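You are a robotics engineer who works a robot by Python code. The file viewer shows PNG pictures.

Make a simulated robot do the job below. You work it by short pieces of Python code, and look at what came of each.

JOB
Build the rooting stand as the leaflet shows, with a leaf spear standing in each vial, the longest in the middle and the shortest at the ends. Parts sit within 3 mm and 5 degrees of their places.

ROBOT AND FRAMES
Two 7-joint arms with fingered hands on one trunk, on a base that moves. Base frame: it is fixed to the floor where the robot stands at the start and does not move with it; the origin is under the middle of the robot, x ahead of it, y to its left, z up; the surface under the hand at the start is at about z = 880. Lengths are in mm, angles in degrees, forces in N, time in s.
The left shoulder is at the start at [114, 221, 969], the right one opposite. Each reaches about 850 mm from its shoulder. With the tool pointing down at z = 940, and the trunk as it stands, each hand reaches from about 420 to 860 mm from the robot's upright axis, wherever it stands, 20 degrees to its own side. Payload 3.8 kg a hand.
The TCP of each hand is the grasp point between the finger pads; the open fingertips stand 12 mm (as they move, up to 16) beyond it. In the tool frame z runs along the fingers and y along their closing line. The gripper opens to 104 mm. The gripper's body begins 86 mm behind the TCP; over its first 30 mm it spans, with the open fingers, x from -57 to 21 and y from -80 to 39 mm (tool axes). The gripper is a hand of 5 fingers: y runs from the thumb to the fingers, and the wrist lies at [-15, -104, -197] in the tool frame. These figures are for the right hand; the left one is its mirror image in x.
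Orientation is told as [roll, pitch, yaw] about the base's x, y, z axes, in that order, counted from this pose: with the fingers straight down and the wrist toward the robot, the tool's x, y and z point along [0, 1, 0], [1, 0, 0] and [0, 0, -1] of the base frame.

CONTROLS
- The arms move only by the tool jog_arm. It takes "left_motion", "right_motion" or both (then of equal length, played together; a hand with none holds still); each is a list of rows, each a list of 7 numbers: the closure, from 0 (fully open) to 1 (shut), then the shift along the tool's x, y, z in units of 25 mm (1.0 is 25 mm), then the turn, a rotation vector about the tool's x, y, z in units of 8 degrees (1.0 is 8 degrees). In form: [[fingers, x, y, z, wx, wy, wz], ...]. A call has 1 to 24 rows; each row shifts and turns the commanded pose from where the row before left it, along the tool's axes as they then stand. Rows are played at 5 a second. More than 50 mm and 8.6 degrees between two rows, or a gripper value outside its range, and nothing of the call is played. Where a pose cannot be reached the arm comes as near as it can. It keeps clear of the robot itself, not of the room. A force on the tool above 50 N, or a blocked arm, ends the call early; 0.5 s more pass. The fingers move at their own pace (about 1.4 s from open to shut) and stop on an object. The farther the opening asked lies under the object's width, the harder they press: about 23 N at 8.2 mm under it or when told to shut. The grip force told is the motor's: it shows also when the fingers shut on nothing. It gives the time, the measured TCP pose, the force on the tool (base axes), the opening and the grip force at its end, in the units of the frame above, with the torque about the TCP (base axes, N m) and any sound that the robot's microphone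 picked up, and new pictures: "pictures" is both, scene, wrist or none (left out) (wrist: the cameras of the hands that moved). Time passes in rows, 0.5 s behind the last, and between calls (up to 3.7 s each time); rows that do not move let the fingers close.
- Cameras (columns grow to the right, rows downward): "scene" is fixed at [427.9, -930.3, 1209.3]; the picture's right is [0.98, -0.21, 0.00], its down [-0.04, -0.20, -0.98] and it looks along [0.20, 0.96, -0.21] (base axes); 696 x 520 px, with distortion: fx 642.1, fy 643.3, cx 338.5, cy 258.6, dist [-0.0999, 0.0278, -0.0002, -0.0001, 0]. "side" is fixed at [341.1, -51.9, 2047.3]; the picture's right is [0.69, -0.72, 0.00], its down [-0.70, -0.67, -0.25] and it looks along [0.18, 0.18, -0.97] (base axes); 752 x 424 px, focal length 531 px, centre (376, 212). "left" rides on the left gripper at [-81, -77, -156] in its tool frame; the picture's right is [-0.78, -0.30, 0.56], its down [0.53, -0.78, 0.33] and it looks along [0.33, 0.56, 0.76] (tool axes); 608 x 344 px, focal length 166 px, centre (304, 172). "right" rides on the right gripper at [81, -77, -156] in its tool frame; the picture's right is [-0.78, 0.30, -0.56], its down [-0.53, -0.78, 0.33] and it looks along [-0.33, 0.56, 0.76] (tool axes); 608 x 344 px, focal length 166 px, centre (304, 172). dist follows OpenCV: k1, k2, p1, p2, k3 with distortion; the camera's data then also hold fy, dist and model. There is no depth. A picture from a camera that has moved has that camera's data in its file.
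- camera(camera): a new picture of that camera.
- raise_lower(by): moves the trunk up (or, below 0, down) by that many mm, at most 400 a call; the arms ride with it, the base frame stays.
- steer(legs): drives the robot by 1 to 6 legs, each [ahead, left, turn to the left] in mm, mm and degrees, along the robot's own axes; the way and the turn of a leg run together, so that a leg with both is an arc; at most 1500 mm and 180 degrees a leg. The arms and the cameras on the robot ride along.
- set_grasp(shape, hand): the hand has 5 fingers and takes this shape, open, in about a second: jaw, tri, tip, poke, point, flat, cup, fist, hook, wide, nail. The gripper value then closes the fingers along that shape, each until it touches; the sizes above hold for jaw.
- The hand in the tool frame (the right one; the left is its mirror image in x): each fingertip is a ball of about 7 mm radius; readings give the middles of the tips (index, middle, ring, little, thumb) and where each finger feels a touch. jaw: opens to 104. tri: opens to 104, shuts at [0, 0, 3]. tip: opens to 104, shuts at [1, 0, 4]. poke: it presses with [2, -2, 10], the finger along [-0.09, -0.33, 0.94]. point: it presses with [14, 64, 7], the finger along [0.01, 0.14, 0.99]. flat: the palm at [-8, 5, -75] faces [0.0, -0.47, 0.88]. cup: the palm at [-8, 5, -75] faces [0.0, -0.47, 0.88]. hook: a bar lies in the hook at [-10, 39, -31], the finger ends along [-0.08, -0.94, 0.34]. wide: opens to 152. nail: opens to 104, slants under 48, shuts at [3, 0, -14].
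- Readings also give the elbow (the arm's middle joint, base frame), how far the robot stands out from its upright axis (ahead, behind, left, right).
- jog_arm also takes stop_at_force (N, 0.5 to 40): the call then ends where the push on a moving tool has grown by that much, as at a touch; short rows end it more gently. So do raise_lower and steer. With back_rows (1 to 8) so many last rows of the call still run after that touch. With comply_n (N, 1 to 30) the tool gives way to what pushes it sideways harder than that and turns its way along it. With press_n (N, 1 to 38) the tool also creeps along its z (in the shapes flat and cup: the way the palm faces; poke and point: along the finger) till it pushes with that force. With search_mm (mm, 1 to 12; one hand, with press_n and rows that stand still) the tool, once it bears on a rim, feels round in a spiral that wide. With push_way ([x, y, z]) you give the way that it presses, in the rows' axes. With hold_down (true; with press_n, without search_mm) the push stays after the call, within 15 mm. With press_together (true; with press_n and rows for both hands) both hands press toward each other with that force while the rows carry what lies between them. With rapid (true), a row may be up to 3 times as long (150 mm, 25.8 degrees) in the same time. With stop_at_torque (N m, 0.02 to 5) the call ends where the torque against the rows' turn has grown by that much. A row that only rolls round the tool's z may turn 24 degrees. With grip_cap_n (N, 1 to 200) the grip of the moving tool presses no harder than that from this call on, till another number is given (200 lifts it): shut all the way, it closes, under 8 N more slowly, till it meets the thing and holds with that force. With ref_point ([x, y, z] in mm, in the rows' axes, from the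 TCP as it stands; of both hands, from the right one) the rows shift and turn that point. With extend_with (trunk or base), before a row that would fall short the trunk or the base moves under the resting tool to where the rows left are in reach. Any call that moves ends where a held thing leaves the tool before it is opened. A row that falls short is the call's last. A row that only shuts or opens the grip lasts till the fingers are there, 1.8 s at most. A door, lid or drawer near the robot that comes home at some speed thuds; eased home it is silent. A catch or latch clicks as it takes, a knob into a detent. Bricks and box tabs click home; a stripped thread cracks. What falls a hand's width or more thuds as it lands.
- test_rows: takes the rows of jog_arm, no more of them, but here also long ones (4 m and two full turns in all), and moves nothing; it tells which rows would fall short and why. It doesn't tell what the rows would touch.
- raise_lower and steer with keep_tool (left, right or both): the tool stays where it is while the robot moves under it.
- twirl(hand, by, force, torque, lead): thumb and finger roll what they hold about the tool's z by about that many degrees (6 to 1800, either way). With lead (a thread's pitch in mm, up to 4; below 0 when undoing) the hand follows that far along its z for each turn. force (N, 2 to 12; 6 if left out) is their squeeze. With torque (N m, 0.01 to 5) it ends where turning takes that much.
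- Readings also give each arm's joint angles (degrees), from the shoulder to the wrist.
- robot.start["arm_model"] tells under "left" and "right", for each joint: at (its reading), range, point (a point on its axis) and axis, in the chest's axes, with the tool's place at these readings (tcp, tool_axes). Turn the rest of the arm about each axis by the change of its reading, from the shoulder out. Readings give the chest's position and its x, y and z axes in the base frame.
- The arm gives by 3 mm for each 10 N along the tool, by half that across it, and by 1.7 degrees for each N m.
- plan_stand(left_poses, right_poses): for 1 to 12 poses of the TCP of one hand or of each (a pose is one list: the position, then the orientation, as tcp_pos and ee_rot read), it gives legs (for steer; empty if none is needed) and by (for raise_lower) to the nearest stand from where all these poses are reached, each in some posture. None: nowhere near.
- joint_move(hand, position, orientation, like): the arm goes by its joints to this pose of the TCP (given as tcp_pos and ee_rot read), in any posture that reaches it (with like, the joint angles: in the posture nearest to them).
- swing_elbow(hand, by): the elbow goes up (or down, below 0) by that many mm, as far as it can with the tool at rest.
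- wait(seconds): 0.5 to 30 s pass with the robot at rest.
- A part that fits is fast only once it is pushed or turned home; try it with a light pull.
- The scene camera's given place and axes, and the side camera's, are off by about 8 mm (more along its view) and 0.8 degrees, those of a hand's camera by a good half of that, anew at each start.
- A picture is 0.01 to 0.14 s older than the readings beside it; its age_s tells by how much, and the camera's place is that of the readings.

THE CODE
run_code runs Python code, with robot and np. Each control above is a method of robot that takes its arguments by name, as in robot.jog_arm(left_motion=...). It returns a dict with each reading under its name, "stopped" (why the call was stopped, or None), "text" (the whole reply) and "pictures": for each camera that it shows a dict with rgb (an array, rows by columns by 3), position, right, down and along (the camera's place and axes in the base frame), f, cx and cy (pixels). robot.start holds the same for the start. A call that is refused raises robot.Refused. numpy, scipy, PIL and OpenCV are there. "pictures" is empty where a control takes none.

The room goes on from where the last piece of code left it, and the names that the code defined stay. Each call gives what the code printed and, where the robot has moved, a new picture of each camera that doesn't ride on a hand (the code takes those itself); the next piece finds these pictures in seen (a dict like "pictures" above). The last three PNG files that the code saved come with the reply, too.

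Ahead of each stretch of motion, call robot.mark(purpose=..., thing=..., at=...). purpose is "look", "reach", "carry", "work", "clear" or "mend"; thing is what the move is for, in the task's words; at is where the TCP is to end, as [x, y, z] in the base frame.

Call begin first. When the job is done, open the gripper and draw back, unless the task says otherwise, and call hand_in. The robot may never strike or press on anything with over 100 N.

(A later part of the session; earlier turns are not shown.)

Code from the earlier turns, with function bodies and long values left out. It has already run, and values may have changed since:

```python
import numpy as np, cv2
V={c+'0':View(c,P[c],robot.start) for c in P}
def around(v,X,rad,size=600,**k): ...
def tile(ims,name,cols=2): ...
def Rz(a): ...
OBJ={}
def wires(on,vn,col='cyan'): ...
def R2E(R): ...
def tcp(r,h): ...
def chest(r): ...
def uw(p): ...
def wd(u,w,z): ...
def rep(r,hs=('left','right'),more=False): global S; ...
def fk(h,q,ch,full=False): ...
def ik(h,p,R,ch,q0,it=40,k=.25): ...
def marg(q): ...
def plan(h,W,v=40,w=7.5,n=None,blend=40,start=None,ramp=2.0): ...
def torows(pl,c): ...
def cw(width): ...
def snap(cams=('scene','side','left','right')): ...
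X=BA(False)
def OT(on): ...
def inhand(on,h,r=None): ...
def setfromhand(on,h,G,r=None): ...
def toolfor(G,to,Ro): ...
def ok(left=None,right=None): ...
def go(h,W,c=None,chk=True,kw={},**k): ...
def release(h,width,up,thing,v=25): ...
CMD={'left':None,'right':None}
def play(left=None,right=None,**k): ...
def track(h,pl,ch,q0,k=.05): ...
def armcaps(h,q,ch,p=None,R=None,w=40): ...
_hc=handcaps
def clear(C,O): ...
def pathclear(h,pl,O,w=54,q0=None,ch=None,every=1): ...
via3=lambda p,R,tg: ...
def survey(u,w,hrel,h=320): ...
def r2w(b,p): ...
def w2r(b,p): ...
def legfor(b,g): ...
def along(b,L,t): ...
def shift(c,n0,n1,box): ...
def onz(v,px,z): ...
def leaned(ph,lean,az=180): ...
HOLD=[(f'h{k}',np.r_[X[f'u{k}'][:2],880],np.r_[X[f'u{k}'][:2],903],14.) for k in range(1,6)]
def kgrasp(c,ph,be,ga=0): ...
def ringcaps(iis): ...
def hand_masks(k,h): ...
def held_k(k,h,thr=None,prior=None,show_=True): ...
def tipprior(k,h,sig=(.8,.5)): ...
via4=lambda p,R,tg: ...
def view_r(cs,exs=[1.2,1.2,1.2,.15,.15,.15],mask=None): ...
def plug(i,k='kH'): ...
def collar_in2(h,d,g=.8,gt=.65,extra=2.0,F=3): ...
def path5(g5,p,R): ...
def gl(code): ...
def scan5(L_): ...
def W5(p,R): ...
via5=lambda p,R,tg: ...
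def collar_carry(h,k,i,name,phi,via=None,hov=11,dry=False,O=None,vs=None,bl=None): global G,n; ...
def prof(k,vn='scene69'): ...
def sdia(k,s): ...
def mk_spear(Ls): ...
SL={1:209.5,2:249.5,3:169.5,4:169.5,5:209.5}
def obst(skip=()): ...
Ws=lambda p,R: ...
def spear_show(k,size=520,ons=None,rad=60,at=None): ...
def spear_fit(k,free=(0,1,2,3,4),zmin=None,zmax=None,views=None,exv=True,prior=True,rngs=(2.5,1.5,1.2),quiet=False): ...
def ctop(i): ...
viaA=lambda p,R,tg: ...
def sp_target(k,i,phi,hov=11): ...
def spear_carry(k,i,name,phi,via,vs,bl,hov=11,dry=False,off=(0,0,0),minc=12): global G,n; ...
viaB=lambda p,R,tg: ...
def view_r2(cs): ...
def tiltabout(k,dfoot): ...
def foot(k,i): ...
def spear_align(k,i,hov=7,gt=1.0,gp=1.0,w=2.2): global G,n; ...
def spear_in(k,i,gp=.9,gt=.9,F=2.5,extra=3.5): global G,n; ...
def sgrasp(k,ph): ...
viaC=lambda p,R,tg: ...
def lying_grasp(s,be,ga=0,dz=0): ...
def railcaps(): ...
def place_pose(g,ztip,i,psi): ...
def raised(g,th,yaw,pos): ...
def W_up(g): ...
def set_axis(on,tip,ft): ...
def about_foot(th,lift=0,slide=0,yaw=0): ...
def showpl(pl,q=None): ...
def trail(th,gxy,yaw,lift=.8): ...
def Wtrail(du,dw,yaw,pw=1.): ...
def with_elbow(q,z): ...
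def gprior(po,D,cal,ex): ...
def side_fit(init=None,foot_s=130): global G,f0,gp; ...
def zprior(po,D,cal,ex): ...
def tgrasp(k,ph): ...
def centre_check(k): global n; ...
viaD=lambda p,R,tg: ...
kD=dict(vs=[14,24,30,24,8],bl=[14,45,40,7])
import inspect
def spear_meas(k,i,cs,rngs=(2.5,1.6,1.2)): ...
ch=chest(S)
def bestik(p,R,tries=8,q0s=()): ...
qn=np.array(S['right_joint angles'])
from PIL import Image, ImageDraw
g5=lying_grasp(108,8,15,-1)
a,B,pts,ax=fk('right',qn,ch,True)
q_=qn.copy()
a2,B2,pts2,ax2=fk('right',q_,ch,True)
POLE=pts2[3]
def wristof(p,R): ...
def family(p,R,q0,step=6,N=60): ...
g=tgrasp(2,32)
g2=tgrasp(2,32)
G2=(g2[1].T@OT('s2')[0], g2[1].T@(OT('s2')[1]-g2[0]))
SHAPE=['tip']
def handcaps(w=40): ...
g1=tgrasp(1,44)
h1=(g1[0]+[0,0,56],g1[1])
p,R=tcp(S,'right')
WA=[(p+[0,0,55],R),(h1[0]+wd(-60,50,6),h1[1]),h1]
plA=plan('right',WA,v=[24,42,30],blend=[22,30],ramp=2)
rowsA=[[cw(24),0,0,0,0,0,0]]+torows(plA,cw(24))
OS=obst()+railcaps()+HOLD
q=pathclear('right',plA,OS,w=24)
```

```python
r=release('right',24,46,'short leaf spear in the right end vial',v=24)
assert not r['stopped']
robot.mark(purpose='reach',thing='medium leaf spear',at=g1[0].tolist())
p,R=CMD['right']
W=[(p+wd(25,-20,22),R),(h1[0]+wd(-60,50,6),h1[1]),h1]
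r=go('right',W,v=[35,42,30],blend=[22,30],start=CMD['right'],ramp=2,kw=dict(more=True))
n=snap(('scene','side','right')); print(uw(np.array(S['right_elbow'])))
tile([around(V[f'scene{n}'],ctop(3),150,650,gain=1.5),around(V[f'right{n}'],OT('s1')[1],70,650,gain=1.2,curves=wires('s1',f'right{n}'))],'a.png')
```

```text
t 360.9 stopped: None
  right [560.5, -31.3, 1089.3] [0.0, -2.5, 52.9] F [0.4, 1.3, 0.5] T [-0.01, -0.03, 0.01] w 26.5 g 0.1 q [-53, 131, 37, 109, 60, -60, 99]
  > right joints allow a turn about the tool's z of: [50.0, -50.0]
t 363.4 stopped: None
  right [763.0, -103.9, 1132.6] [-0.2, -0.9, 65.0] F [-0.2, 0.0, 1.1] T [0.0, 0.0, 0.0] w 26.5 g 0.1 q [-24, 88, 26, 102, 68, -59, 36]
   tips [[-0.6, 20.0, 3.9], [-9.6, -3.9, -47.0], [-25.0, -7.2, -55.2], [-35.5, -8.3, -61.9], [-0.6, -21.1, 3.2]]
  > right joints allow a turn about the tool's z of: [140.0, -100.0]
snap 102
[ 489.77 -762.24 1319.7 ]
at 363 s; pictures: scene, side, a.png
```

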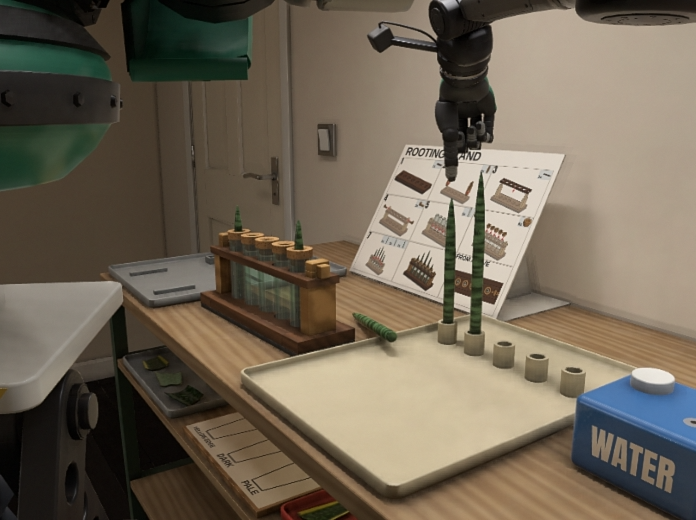

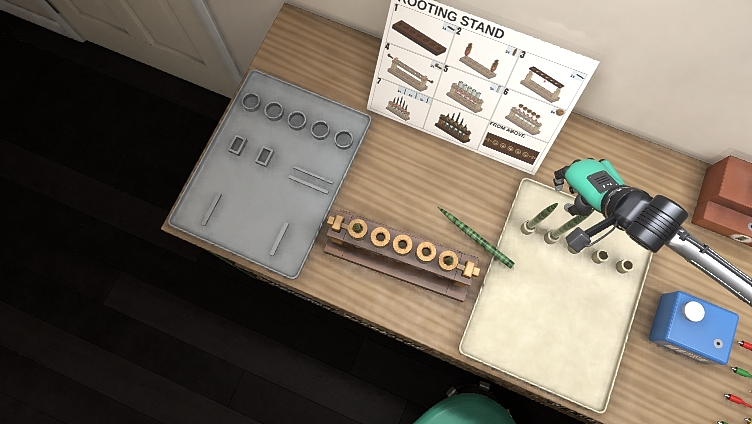

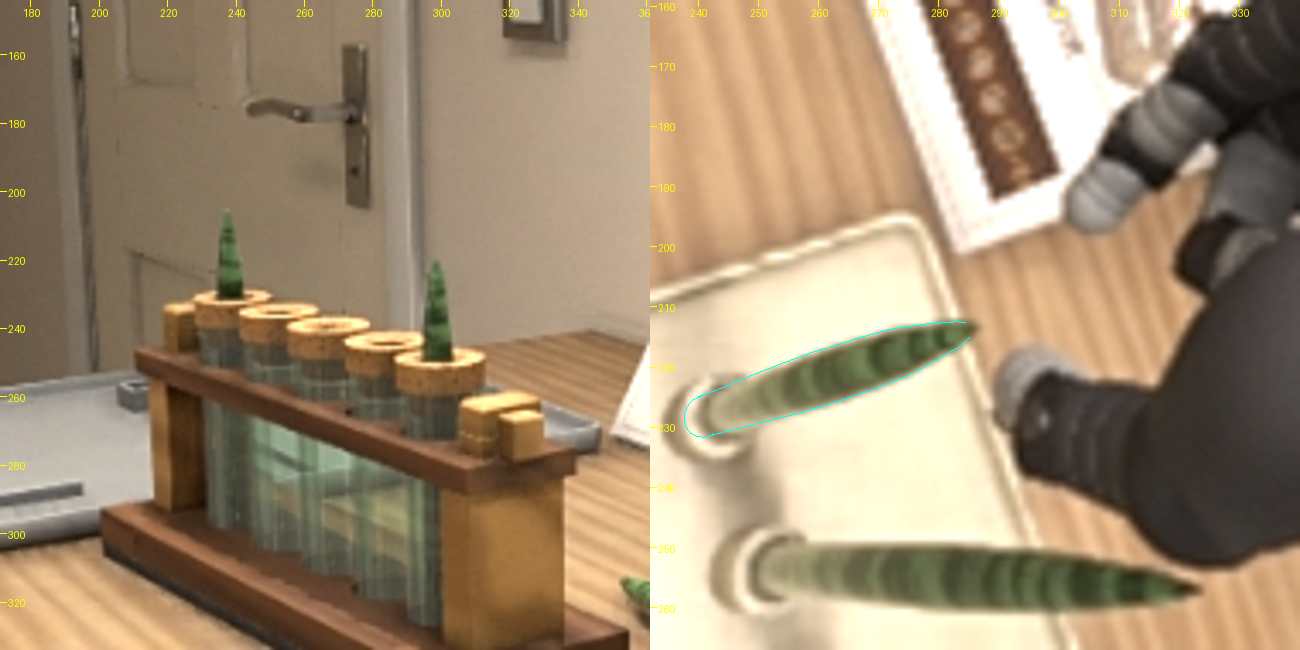

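```python
qn=np.array(S['right_joint angles']); ch=chest(S)
G1=(g1[1].T@OT('s1')[0], g1[1].T@(OT('s1')[1]-g1[0]))
def tgt(Gk,k,i,ph,R,hov=11):
    yv=R[:,1]; Rv=Rz(21+ph-np.degrees(np.arctan2(yv[1],yv[0]))+OBJ[f's{k}']['pose'][5]); return toolfor(Gk,ctop(i)+[0,0,SL[k]+hov],Rv)
t1=tgt(G1,1,2,44,g1[1]); t2=tgt(G2,2,3,40,g2[1]); g2=tgrasp(2,36)
W=[g1,(g1[0]+[0,0,50],g1[1]),t1,(t1[0]-[0,0,139],t1[1]),(t1[0]-[0,0,80],t1[1]),(g2[0]+[0,0,50],g2[1]),g2,(g2[0]+[0,0,50],g2[1]),t2,(t2[0]-[0,0,139],t2[1]),(t2[0]-[0,0,80],t2[1]),(wd(625,-258,1085),g5[1]),g5]
for z in (1240,1200,1160):
    q=with_elbow(qn,z); print(z,np.round(q)); st=tcp(S,'right')
    for w_ in W:
        pl=plan('right',[w_],start=st,v=30); st=w_
        for p_,R_ in zip(pl[0],pl[1]): q,e=ik('right',p_,R_,ch,q,it=14,k=.05)
        print('   ',np.round(uw(p_)),np.round(q),round(e,1),np.round(uw(fk('right',q,ch,True)[2][3])))
```

```text
1240 [  5.  71.   9. 102.  56. -73.  28.]
    [ 675. -370. 1075.] [ -0.  68.   8. 101.  52. -67.  29.] 0.0 [ 473. -752. 1220.]
    [ 675. -370. 1125.] [  4.  72.   9. 102.  57. -72.  29.] 0.0 [ 482. -750. 1242.]
    [ 503.  -88. 1219.] [ 72.  25. -43.  73.  31. -94.  42.] 0.0 [ 436. -465. 1263.]
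    [ 503.  -88. 1080.] [ 59.  28. -47.  75.  27. -80.  49.] 0.0 [ 435. -495. 1206.]
    [ 503.  -88. 1139.] [ 65.  28. -47.  76.  30. -86.  47.] 0.0 [ 440. -485. 1230.]
    [ 675. -425. 1165.] [ 31. 108. -36. 109.  77. -52.  46.] 0.0 [ 462. -798. 1404.]
    [ 675. -425. 1115.] [ 29. 106. -41. 110.  70. -46.  51.] 0.0 [ 469. -792. 1393.]
    [ 675. -425. 1165.] [ 32. 108. -37. 109.  77. -52.  46.] 0.0 [ 462. -798. 1403.]
    [ 506. -134. 1259.] [  76.   33.  -45.   83.   37. -101.   48.] 0.0 [ 462. -493. 1283.]
    [ 506. -134. 1120.] [ 62.  39. -52.  88.  34. -87.  56.] 0.0 [ 467. -530. 1229.]
    [ 506. -134. 1179.] [ 69.  38. -51.  87.  38. -93.  54.] 0.0 [ 470. -518. 1255.]
    [ 625. -258. 1085.] [  68.   43.  -55.   64.   44. -108.   86.] 0.0 [ 481. -540. 1257.]
    [ 609. -270.  902.] [ 55.  39. -62.  56.  44. -87.  93.] 0.0 [ 459. -543. 1198.]
1200 [  9.  62.  12. 102.  50. -80.  22.]
    [ 675. -370. 1075.] [  3.  59.  11. 101.  46. -73.  23.] 0.0 [ 460. -736. 1182.]
    [ 675. -370. 1125.] [  8.  63.  11. 102.  50. -78.  24.] 0.0 [ 473. -733. 1205.]
    [ 503.  -88. 1219.] [ 71.  24. -40.  73.  28. -95.  41.] 0.0 [ 432. -462. 1257.]
    [ 503.  -88. 1080.] [ 58.  27. -44.  75.  25. -81.  47.] 0.0 [ 429. -493. 1199.]
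    [ 503.  -88. 1139.] [ 63.  27. -44.  76.  28. -87.  45.] 0.0 [ 435. -483. 1223.]
    [ 675. -425. 1165.] [ 26. 111. -33. 109.  79. -49.  47.] 0.0 [ 459. -794. 1420.]
    [ 675. -425. 1115.] [ 23. 108. -37. 110.  71. -44.  52.] 0.0 [ 467. -788. 1405.]
    [ 675. -425. 1165.] [ 26. 111. -33. 109.  79. -49.  47.] 0.0 [ 459. -794. 1418.]
    [ 506. -134. 1259.] [  75.   33.  -44.   83.   36. -101.   48.] 0.0 [ 460. -492. 1281.]
    [ 506. -134. 1120.] [ 62.  38. -51.  88.  33. -88.  56.] 0.0 [ 465. -529. 1226.]
    [ 506. -134. 1179.] [ 68.  38. -50.  87.  37. -93.  54.] 0.0 [ 469. -517. 1252.]
    [ 625. -258. 1085.] [  68.   43.  -53.   64.   43. -108.   86.] 0.0 [ 480. -540. 1255.]
    [ 609. -270.  902.] [ 55.  39. -61.  56.  43. -87.  93.] 0.0 [ 458. -543. 1197.]
1160 [ 14.  50.  16. 102.  41. -87.  15.]
    [ 675. -370. 1075.] [  7.  48.  16. 101.  39. -80.  15.] 0.0 [ 440. -709. 1143.]
    [ 675. -370. 1125.] [ 12.  53.  15. 102.  43. -85.  17.] 0.0 [ 458. -704. 1166.]
    [ 503.  -88. 1219.] [ 69.  21. -35.  73.  23. -96.  38.] 0.0 [ 422. -456. 1247.]
    [ 503.  -88. 1080.] [ 55.  24. -39.  75.  21. -82.  44.] 0.0 [ 419. -490. 1187.]
    [ 503.  -88. 1139.] [ 61.  24. -38.  76.  23. -88.  42.] 0.0 [ 425. -478. 1212.]
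    [ 675. -425. 1165.] [-11.  68.  32. 109.  54. -82.  31.] 0.0 [ 468. -774. 1231.]
    [ 675. -425. 1115.] [-15.  64.  30. 110.  50. -77.  31.] 0.0 [ 456. -781. 1211.]
    [ 675. -425. 1165.] [-12.  69.  33. 109.  55. -82.  31.] 0.0 [ 468. -776. 1233.]
    [ 506. -134. 1259.] [-48. 145.  50.  83.  90. -64.  66.] 0.0 [ 445. -542. 1479.]
    [ 506. -134. 1120.] [-60. 144.  46.  88.  75. -54.  81.] 0.0 [ 461. -521. 1430.]
    [ 506. -134. 1179.] [-56. 143.  50.  87.  80. -60.  75.] 0.0 [ 460. -534. 1447.]
    [ 625. -258. 1085.] [-64. 144.  34.  64. 106. -76.  95.] 0.0 [ 466. -518. 1413.]
    [ 609. -270.  902.] [-66. 147.  19.  65. 113. -50. 104.] 133.8 [ 464. -507. 1402.]
at 363 s; pictures: none, as the robot has not moved
```

```python
r=robot.swing_elbow(hand='right',by=-100); print(r['text'][:600]); S=r
n=snap(('scene','side','right')); print(np.round(S['right_joint angles']),uw(np.array(S['right_elbow'])),tcp(S,'right')[0],R2E(tcp(S,'right')[1]), CMD['right'])
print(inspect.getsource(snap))
```

```text
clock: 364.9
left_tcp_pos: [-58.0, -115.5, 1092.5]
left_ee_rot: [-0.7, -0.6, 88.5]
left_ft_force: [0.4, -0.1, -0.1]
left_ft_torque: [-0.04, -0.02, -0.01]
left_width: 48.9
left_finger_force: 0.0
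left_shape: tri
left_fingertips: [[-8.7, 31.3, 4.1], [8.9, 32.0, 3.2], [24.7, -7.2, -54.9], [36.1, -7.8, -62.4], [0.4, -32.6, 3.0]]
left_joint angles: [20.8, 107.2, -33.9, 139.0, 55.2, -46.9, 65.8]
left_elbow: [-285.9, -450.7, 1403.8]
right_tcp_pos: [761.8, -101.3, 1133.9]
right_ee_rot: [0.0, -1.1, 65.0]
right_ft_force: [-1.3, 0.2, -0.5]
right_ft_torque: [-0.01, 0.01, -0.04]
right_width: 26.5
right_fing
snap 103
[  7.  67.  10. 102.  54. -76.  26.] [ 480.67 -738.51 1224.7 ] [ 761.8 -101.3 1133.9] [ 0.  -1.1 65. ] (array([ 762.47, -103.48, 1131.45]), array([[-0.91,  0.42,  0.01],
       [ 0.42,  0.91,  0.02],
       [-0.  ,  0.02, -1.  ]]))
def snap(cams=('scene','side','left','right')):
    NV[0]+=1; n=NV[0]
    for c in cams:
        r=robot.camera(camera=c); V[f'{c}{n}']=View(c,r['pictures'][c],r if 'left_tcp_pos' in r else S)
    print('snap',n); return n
at 365 s; pictures: scene, side
```

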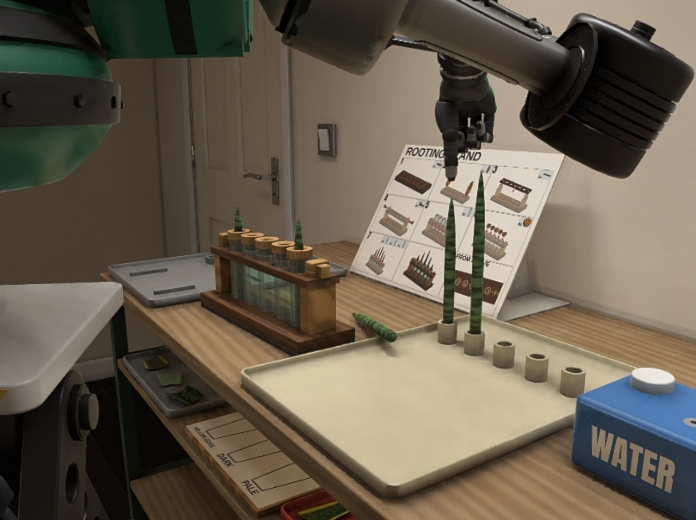

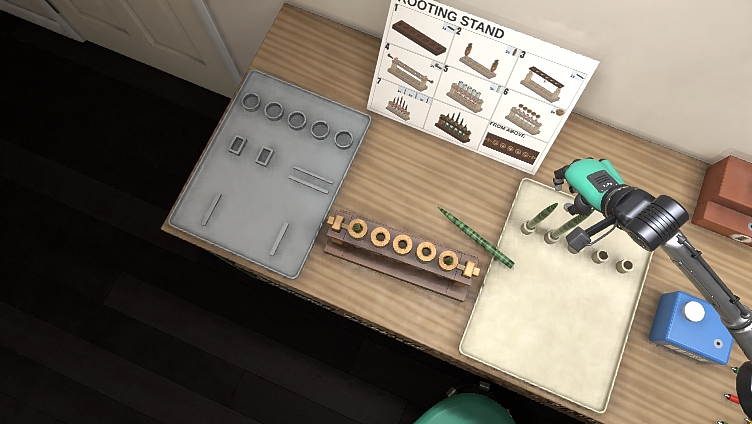

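```python
r=go('right',[g1],v=14,start=CMD['right'],ramp=1.5,kw=dict(stop_at_force=3,more=True))
centre_check(1); print(tcp(S,'right')[0]-g1[0])
```

```text
t 367.7 stopped: None
  right [762.9, -104.8, 1077.8] [-0.1, -1.1, 65.0] F [-0.7, -0.6, 0.1] T [0.04, 0.02, 0.02] w 26.5 g 0.0 q [1, 63, 10, 102, 49, -70, 26]
   tips [[-0.6, 20.0, 3.9], [-9.6, -3.9, -47.0], [-25.0, -7.2, -55.2], [-35.5, -8.3, -61.9], [-0.6, -21.1, 3.2]]
  > right joints allow a turn about the tool's z of: [160.0, -120.0]
snap 104
spear in tool [1.8 0.5 5.6]
[ 0.43 -1.32  2.35]
at 368 s; pictures: scene, side, a.png
```

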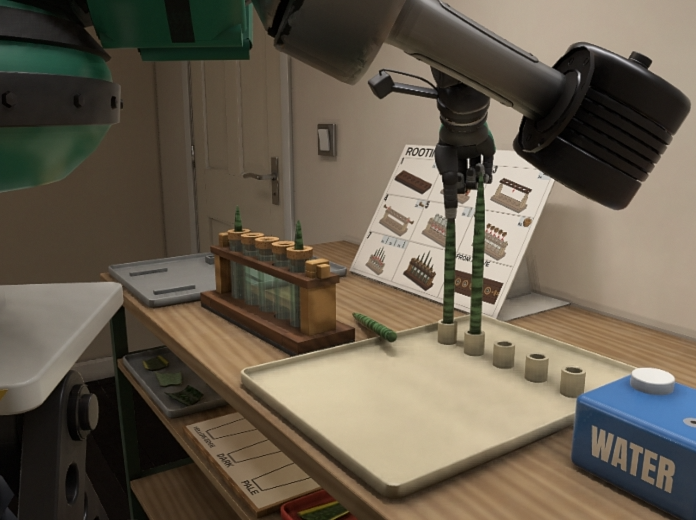

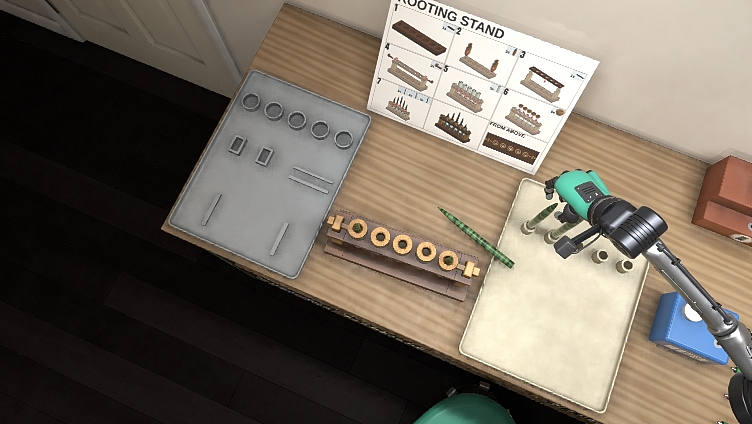

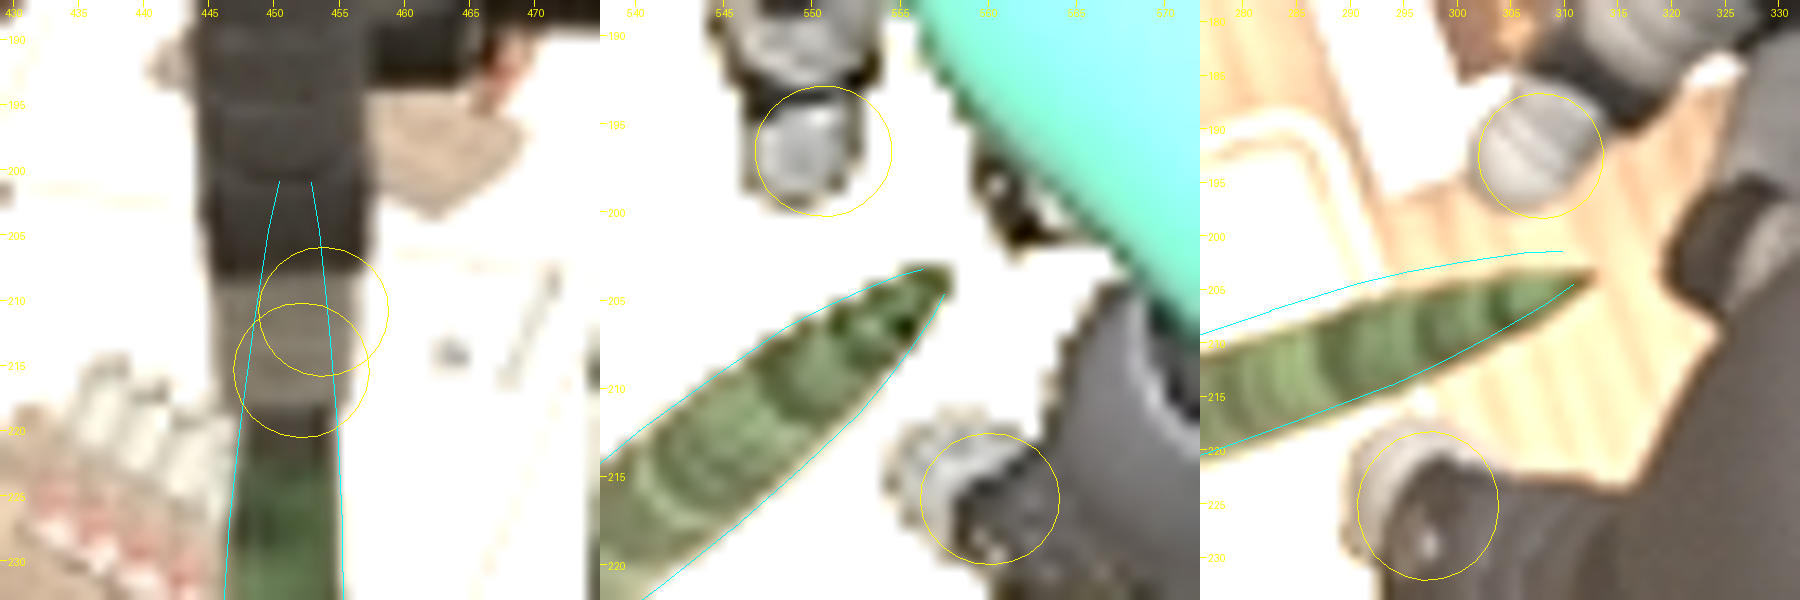

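```python
p,R=CMD['right']
r=go('right',[(p+R@[-1.2,0,2.2],R)],v=5,start=CMD['right'],kw=dict(more=True))
centre_check(1); print(tcp(S,'right')[0]-g1[0])
```

```text
t 368.3 stopped: None
  right [764.0, -104.4, 1075.0] [-0.1, -1.1, 65.0] F [-0.5, 0.1, 0.6] T [0.01, 0.04, 0.0] w 26.5 g 0.0 q [1, 63, 10, 101, 49, -70, 26]
   tips [[-0.6, 20.0, 3.9], [-9.6, -3.9, -47.0], [-25.0, -7.2, -55.2], [-35.5, -8.3, -61.9], [-0.6, -21.1, 3.2]]
  > right joints allow a turn about the tool's z of: [160.0, -120.0]
snap 105
spear in tool [ 2.6 -0.3  2.7]
[ 1.53 -0.92 -0.45]
at 368 s; pictures: scene, side, a.png
```

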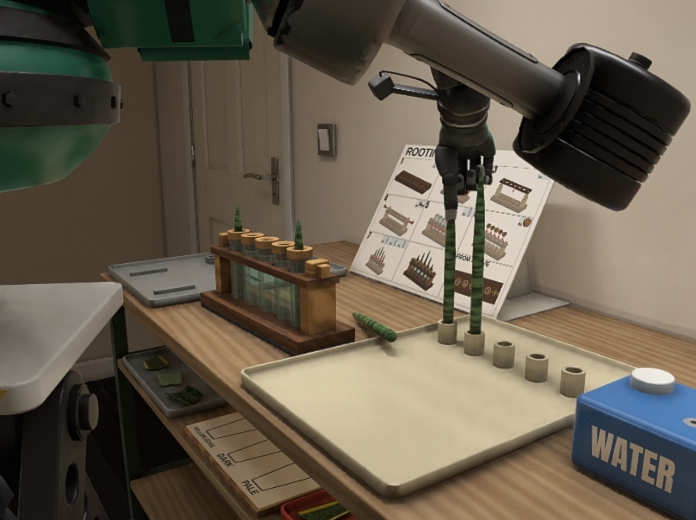

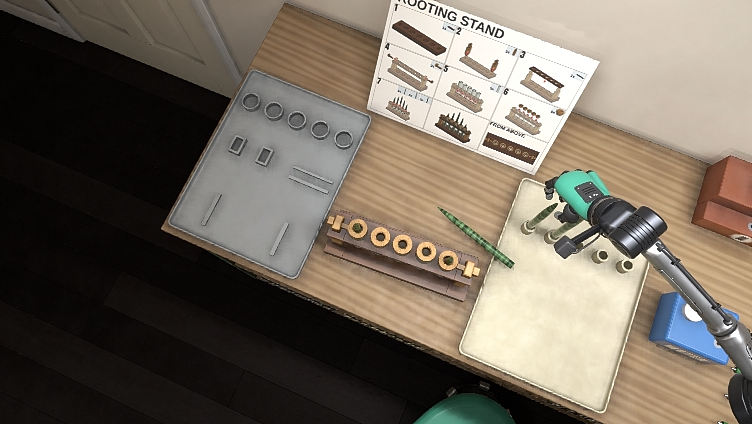

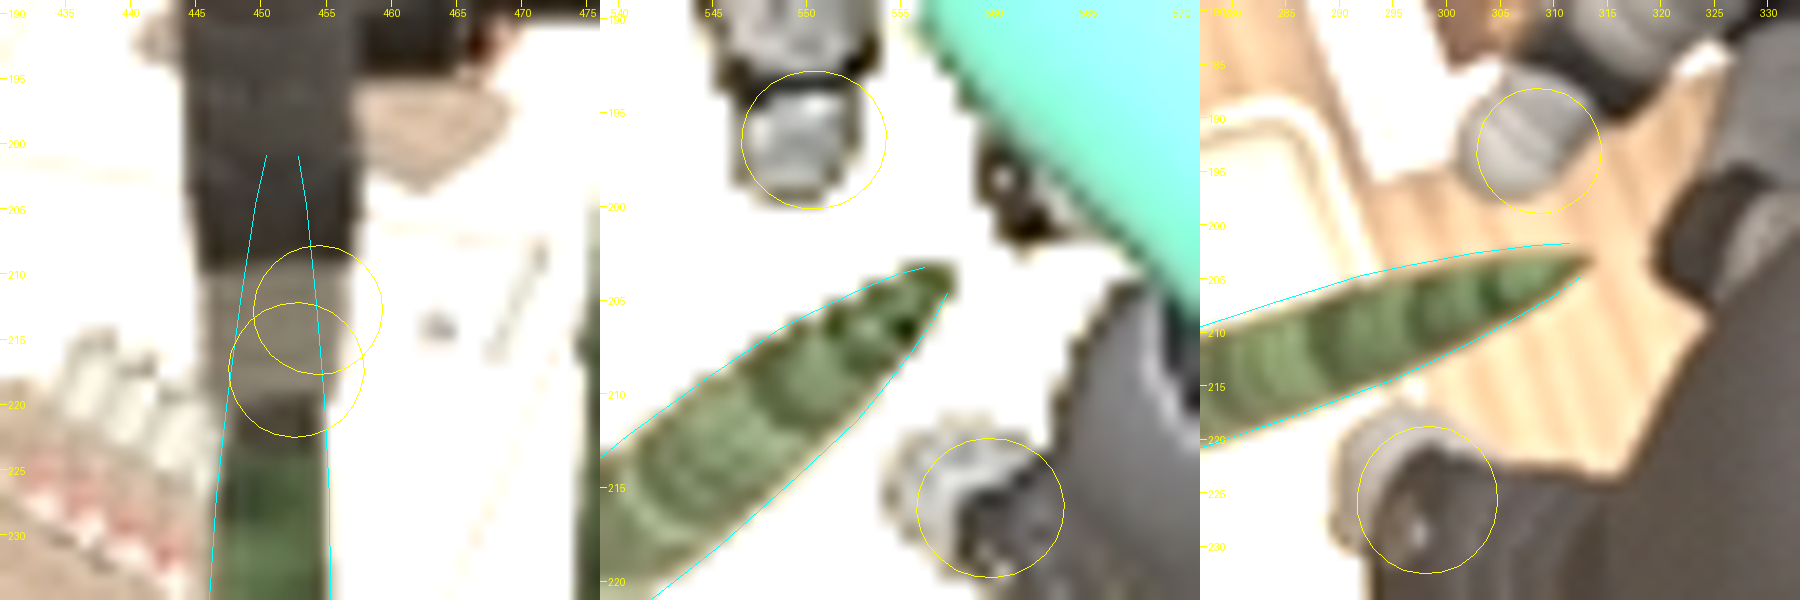

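```python
def crop(vn,cx,cy,h,size=430,gain=1.3):
    im=Image.fromarray(np.clip(V[vn].rgb*gain,0,255).astype(np.uint8)).crop((cx-h,cy-h,cx+h,cy+h)).resize((size,size),Image.BICUBIC)
    d=ImageDraw.Draw(im); d.text((3,3),vn,fill='red')
    for x in range(cx-h,cx+h):
        if x%10==0: X_=(x+.5-(cx-h))*size/(2*h); d.line([X_,0,X_,size],fill=(0,255,255),width=1); d.text((X_+2,14),str(x),fill='red')
    for y in range(cy-h,cy+h):
        if y%10==0: Y_=(y+.5-(cy-h))*size/(2*h); d.line([0,Y_,size,Y_],fill=(0,255,255),width=1); d.text((2,Y_),str(y),fill='red')
    return im
W_=Image.new('RGB',(430*4,860))
for j,m in enumerate((96,97,98,105)):
    W_.paste(crop(f'right{m}',302,208,28,gain=1.0),(430*j,0))
    if f'scene{m}' in V:
        pr=V[f'right{m}'].pose(); print(m,pr[1])
        Rc=tcp(S,'right')[1]
        c=V[f'scene{m}'].proj(X['t4']-[0,0,22] if m<100 else X['t1']-[0,0,22]).ravel()
        W_.paste(crop(f'scene{m}',int(c[0]),int(c[1]),24,gain=1.5),(430*j,430))
W_.save('a.png')
```

```text
96 [ 713.41 -270.55 1189.69]
97 [ 711.2  -272.15 1189.6 ]
98 [ 711.   -272.65 1201.09]
105 [ 655.28 -137.93 1227.19]
at 368 s; pictures: a.png
```

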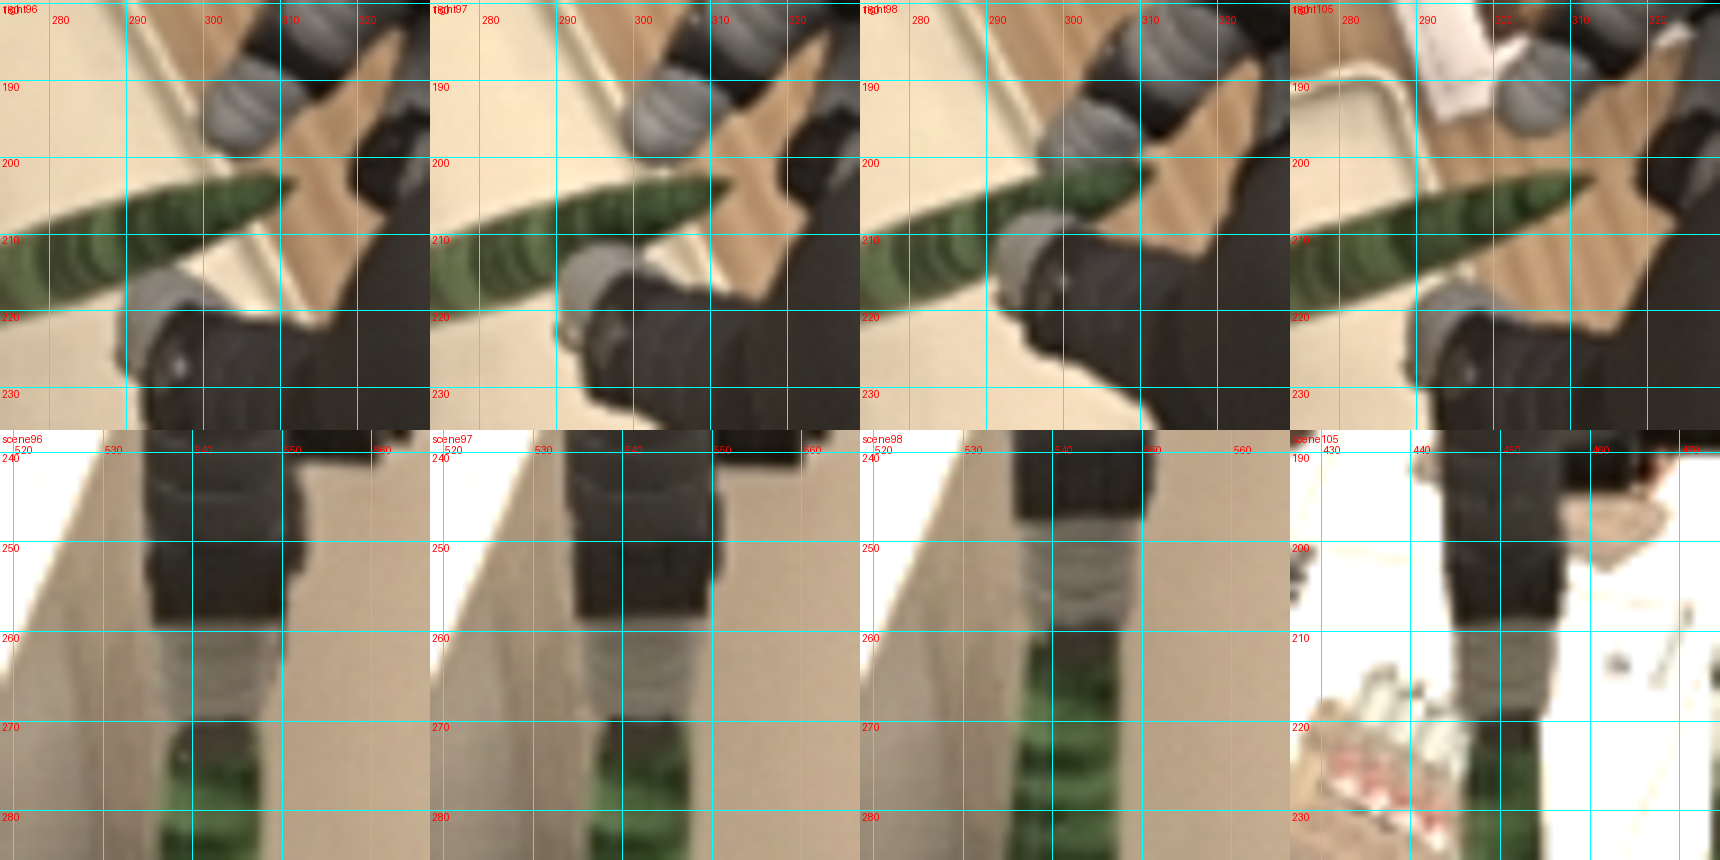

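```python
p,R=CMD['right']; p0_=tcp(S,'right')
r=play(right=[[1.0,0,0,0,0,0,0]],grip_cap_n=5,more=True)
G=inhand('s1','right')
robot.mark(purpose='carry',thing='medium leaf spear for the second vial',at=(t1[0]-[0,0,139]).tolist())
r=go('right',[(p+[0,0,13],R)],v=6,start=CMD['right'],ramp=1,kw=dict(more=True))
n=snap(('scene','side','right')); setfromhand('s1','right',G)
W_=Image.new('RGB',(1290,430)); W_.paste(crop(f'right{n}',302,208,28,gain=1.0),(0,0)); W_.paste(crop('right98',302,208,28,gain=1.0),(430,0))
W_.paste(around(V[f'scene{n}'],OT('s1')[1]-[0,0,100],130,430,gain=1.3,curves=wires('s1',f'scene{n}')),(860,0)); W_.save('a.png')
```

```text
t 370.1 stopped: None
  right [764.0, -104.4, 1075.1] [-0.1, -1.1, 65.0] F [0.2, -0.5, 0.2] T [0.0, 0.01, 0.01] w 2.2 g 4.8 q [1, 63, 10, 101, 49, -70, 26]
   tips [[2.1, 5.6, 4.1], [-9.2, -4.0, -50.7], [-25.2, -6.8, -58.7], [-36.9, -8.8, -65.4], [-0.3, -10.5, 2.5]]
  > left_mean force: [-0.1, -0.06, 0.04]
  > right_mean force: [-0.02, 0.04, 0.03]
  > right_touch: [[3.0, 0.7, 3.5], -, -, -, [1.6, -6.4, 2.5]]
  > right joints allow a turn about the tool's z of: [160.0, -120.0]
t 371.2 stopped: None
  right [763.8, -104.5, 1087.7] [-0.1, -1.1, 65.0] F [-0.3, 0.1, -0.5] T [0.0, -0.04, 0.0] w 0.6 g 4.9 q [2, 64, 10, 102, 50, -71, 26]
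   tips [[2.0, 4.3, 4.9], [-9.2, -2.6, -56.3], [-24.7, -4.7, -64.4], [-37.4, -6.8, -69.4], [-0.3, -10.5, 2.5]]
  > right_touch: [[2.6, 0.9, 4.1], -, -, -, [2.7, -5.6, 3.6]]
  > right joints allow a turn about the tool's z of: [160.0, -120.0]
snap 106
at 371 s; pictures: scene, side, a.png
```

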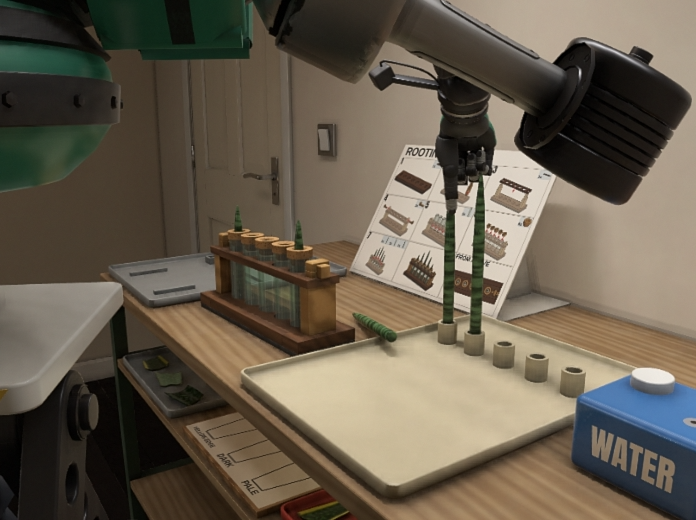

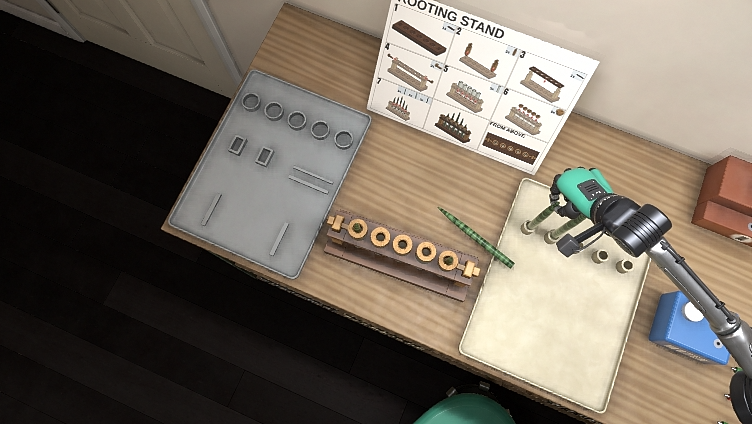

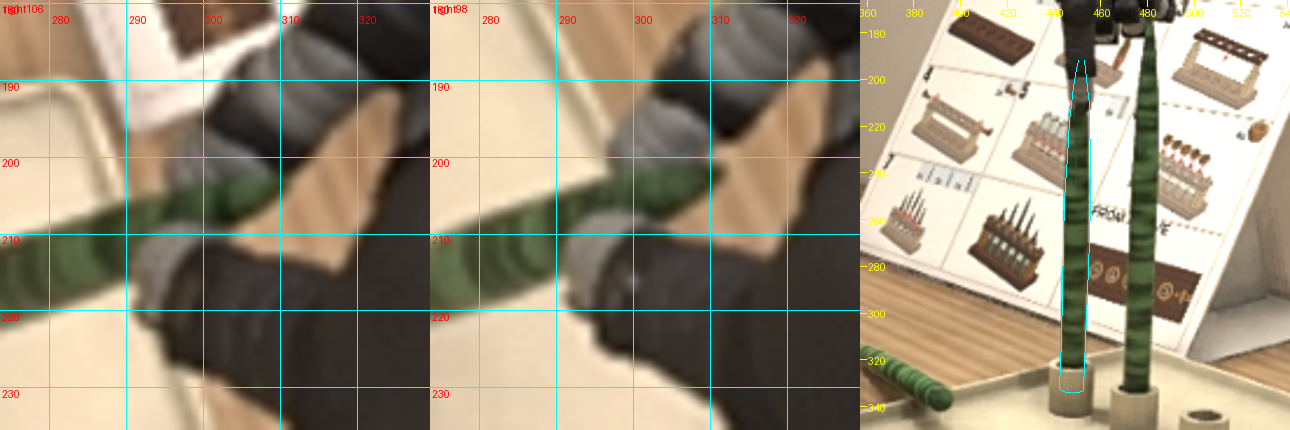

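```python
def prof(vn,k,zs):
    from scipy.ndimage import map_coordinates
    Rk,tk=OT(f's{k}'); P=np.array([tk+Rk[:,2]*(z-tk[2]) for z in zs]); px=V[vn].proj(P); im=V[vn].rgb[...,1].astype(float)
    return np.mean([map_coordinates(im,[px[:,1],px[:,0]+d],order=1) for d in(-2,-1,0,1,2)],0)
zs=np.arange(930,1050,.25)
def slide(k,n0,n1,zs=zs,rng=(-3,30)):
    a=prof(f'scene{n0}',k,zs); best=[]
    for d in np.arange(*rng,.25):
        b=prof(f'scene{n1}',k,zs+d); best.append((np.corrcoef(a,b)[0,1],d))
    return max(best)
print(slide(1,105,106))
print(V['right105'].pose()[1],V['right106'].pose()[1])
W_=Image.new('RGB',(1500,1000))
for j,m in enumerate((105,106)):
    W_.paste(crop(f'scene{m}',450,222,30,500,1.3),(500*j,0)); W_.paste(crop(f'right{m}',280,212,45,500,1.0),(500*j,500))
W_.paste(crop('side106',555,205,22,500,1.0),(1000,0)); W_.paste(crop('right106',302,205,14,500,1.5),(1000,500))
W_.save('a.png')
```

```text
(np.float64(0.9834937185999529), np.float64(12.0))
[ 655.28 -137.93 1227.19] [ 656.49 -136.83 1240.4 ]
at 371 s; pictures: a.png
```

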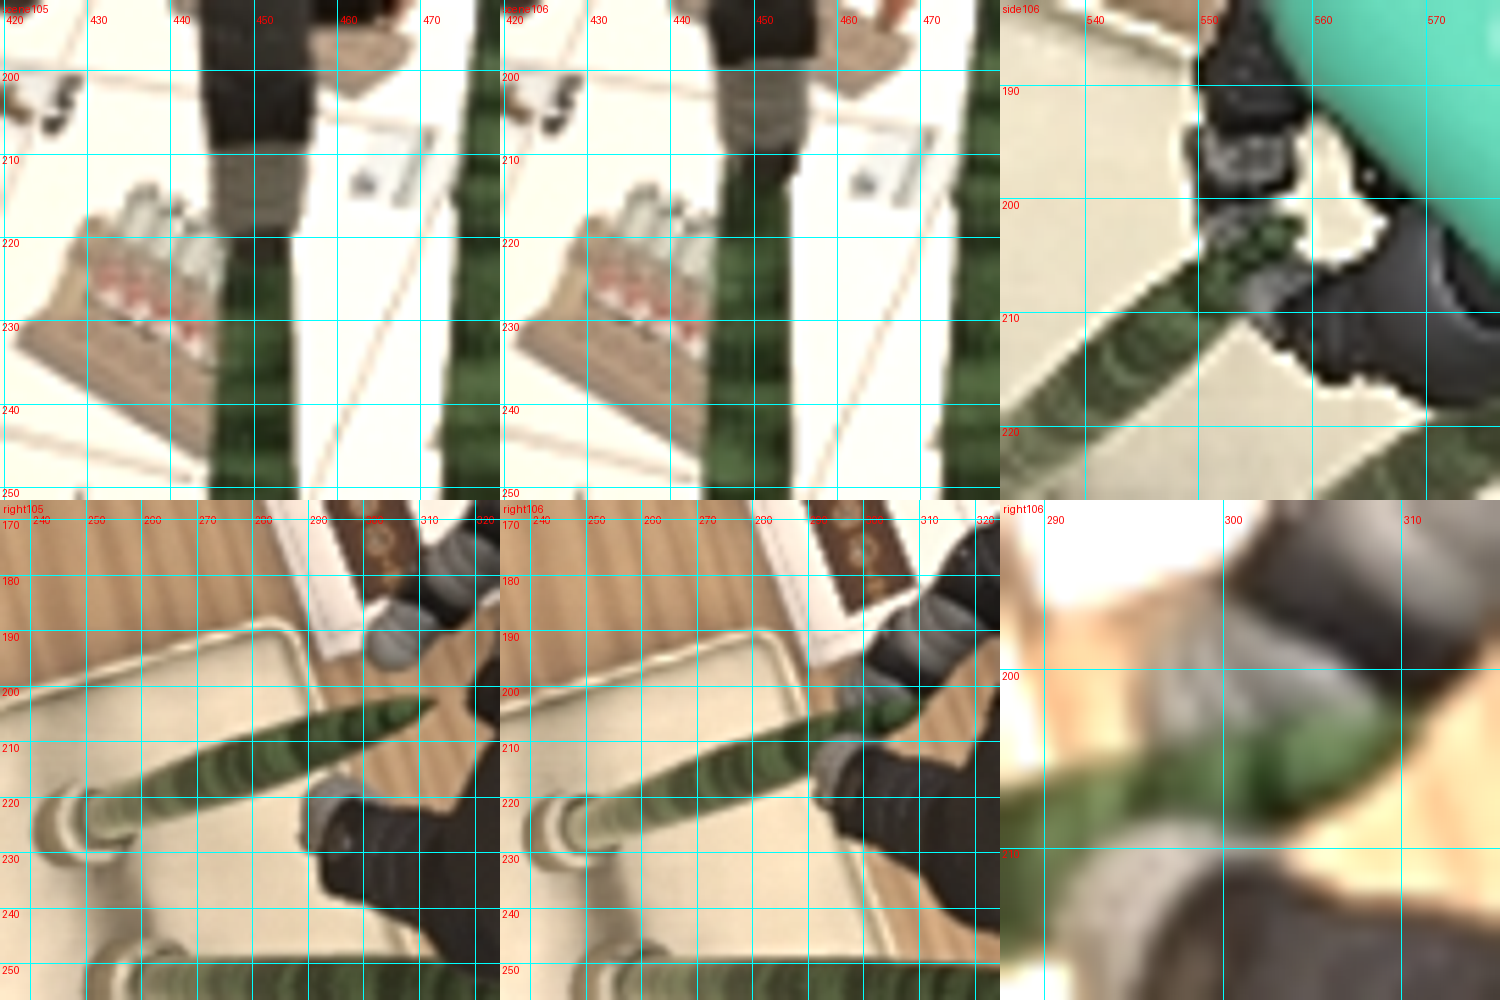

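```python
r=robot.camera(camera='right'); print([l for l in r['text'].split('\n') if l.startswith(('clock','right_w','right_fing','right_touch','right_tcp'))])
n=snap(('scene','side','right')); print(slide(1,105,n))
W_=Image.new('RGB',(1500,1000))
for j,m in enumerate((106,n)):
    W_.paste(crop(f'scene{m}',450,212,20,500,1.3),(500*j,0)); W_.paste(crop(f'right{m}',302,205,18,500,1.5),(500*j,500))
W_.paste(crop('right100',302,205,18,500,1.5),(1000,500)); W_.paste(crop('right98',302,205,18,500,1.5),(1000,0))
W_.save('a.png')
```

```text
[]
snap 107
(np.float64(0.9839995341950357), np.float64(12.0))
at 371 s; pictures: a.png
```

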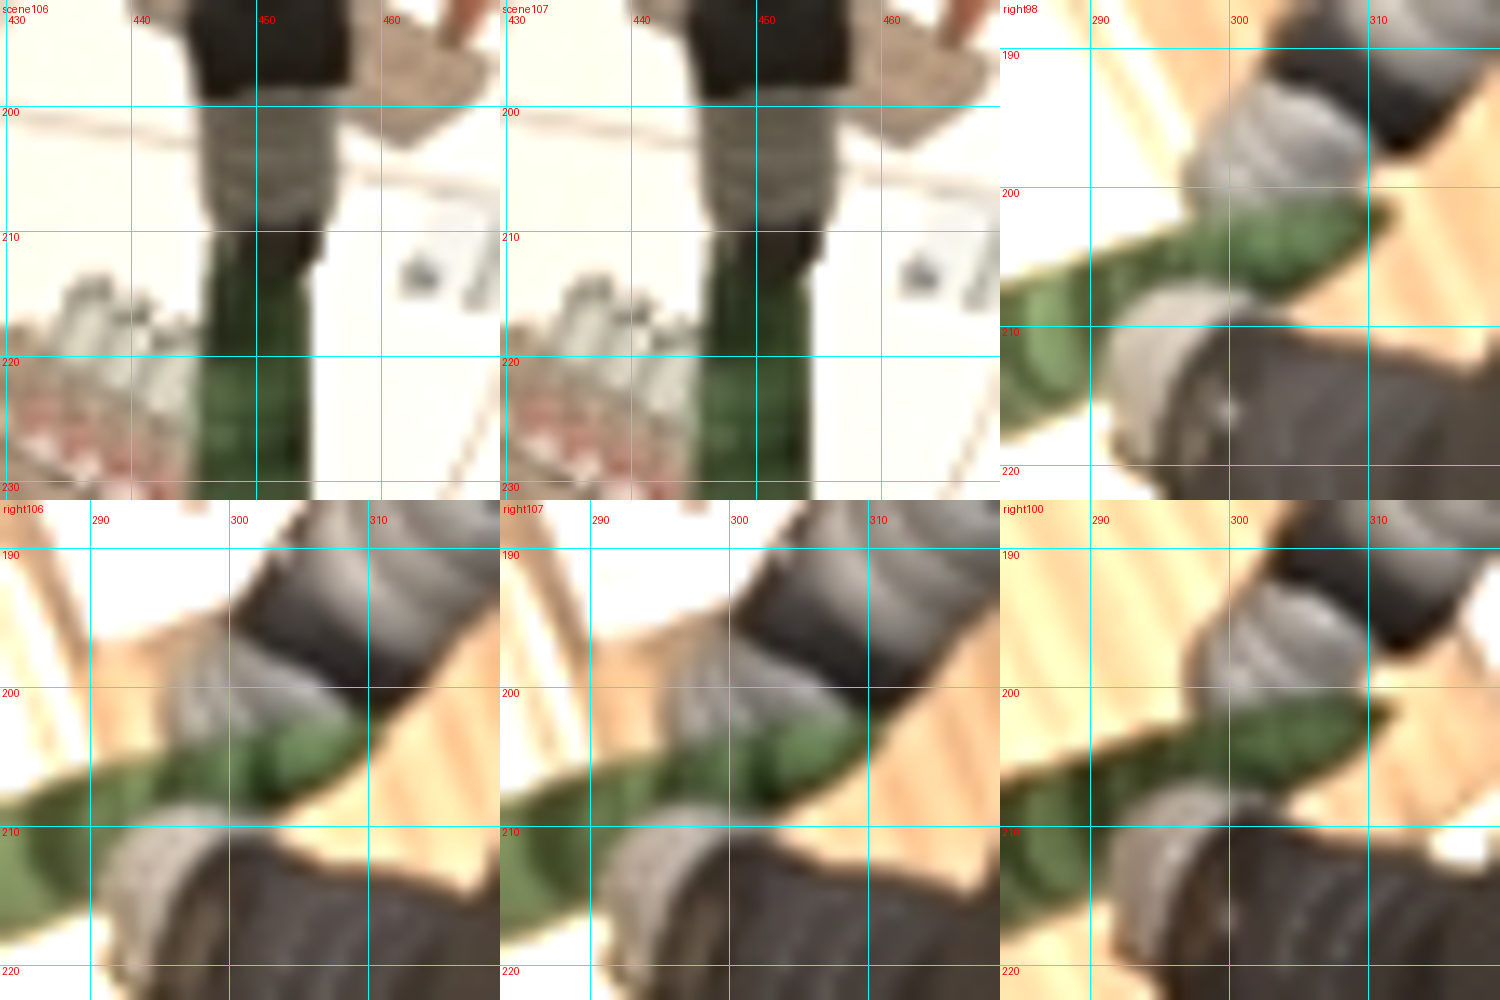

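```python
r=robot.wait(seconds=1.5); S=r; print([l for l in r['text'].split('\n') if l.startswith(('clock','right_w','right_fing','right_touch','right_tcp','right_mean'))])
n=snap(('scene','side','right')); print(slide(1,105,n))
W_=Image.new('RGB',(1000,1000))
for j,m in enumerate((106,n)):
    W_.paste(crop(f'scene{m}',450,212,20,500,1.3),(500*j,0)); W_.paste(crop(f'right{m}',302,205,18,500,1.5),(500*j,500))
W_.save('a.png')
```

```text
['clock: 372.7', 'right_tcp_pos: [763.7, -104.6, 1087.4]', 'right_mean force: [0.09, -0.17, -0.47]', 'right_width: 0.6', 'right_finger_force: 5.4', 'right_fingertips: [[2.0, 4.3, 4.9], [-9.2, -2.6, -56.3], [-24.7, -4.7, -64.4], [-37.4, -6.8, -69.4], [-0.3, -10.5, 2.5]]', 'right_touch: [[2.9, 0.7, 5.0], -, -, -, [2.3, -5.9, 3.0]]']
snap 108
(np.float64(0.9848469349051157), np.float64(11.75))
at 373 s; pictures: scene, side, a.png
```

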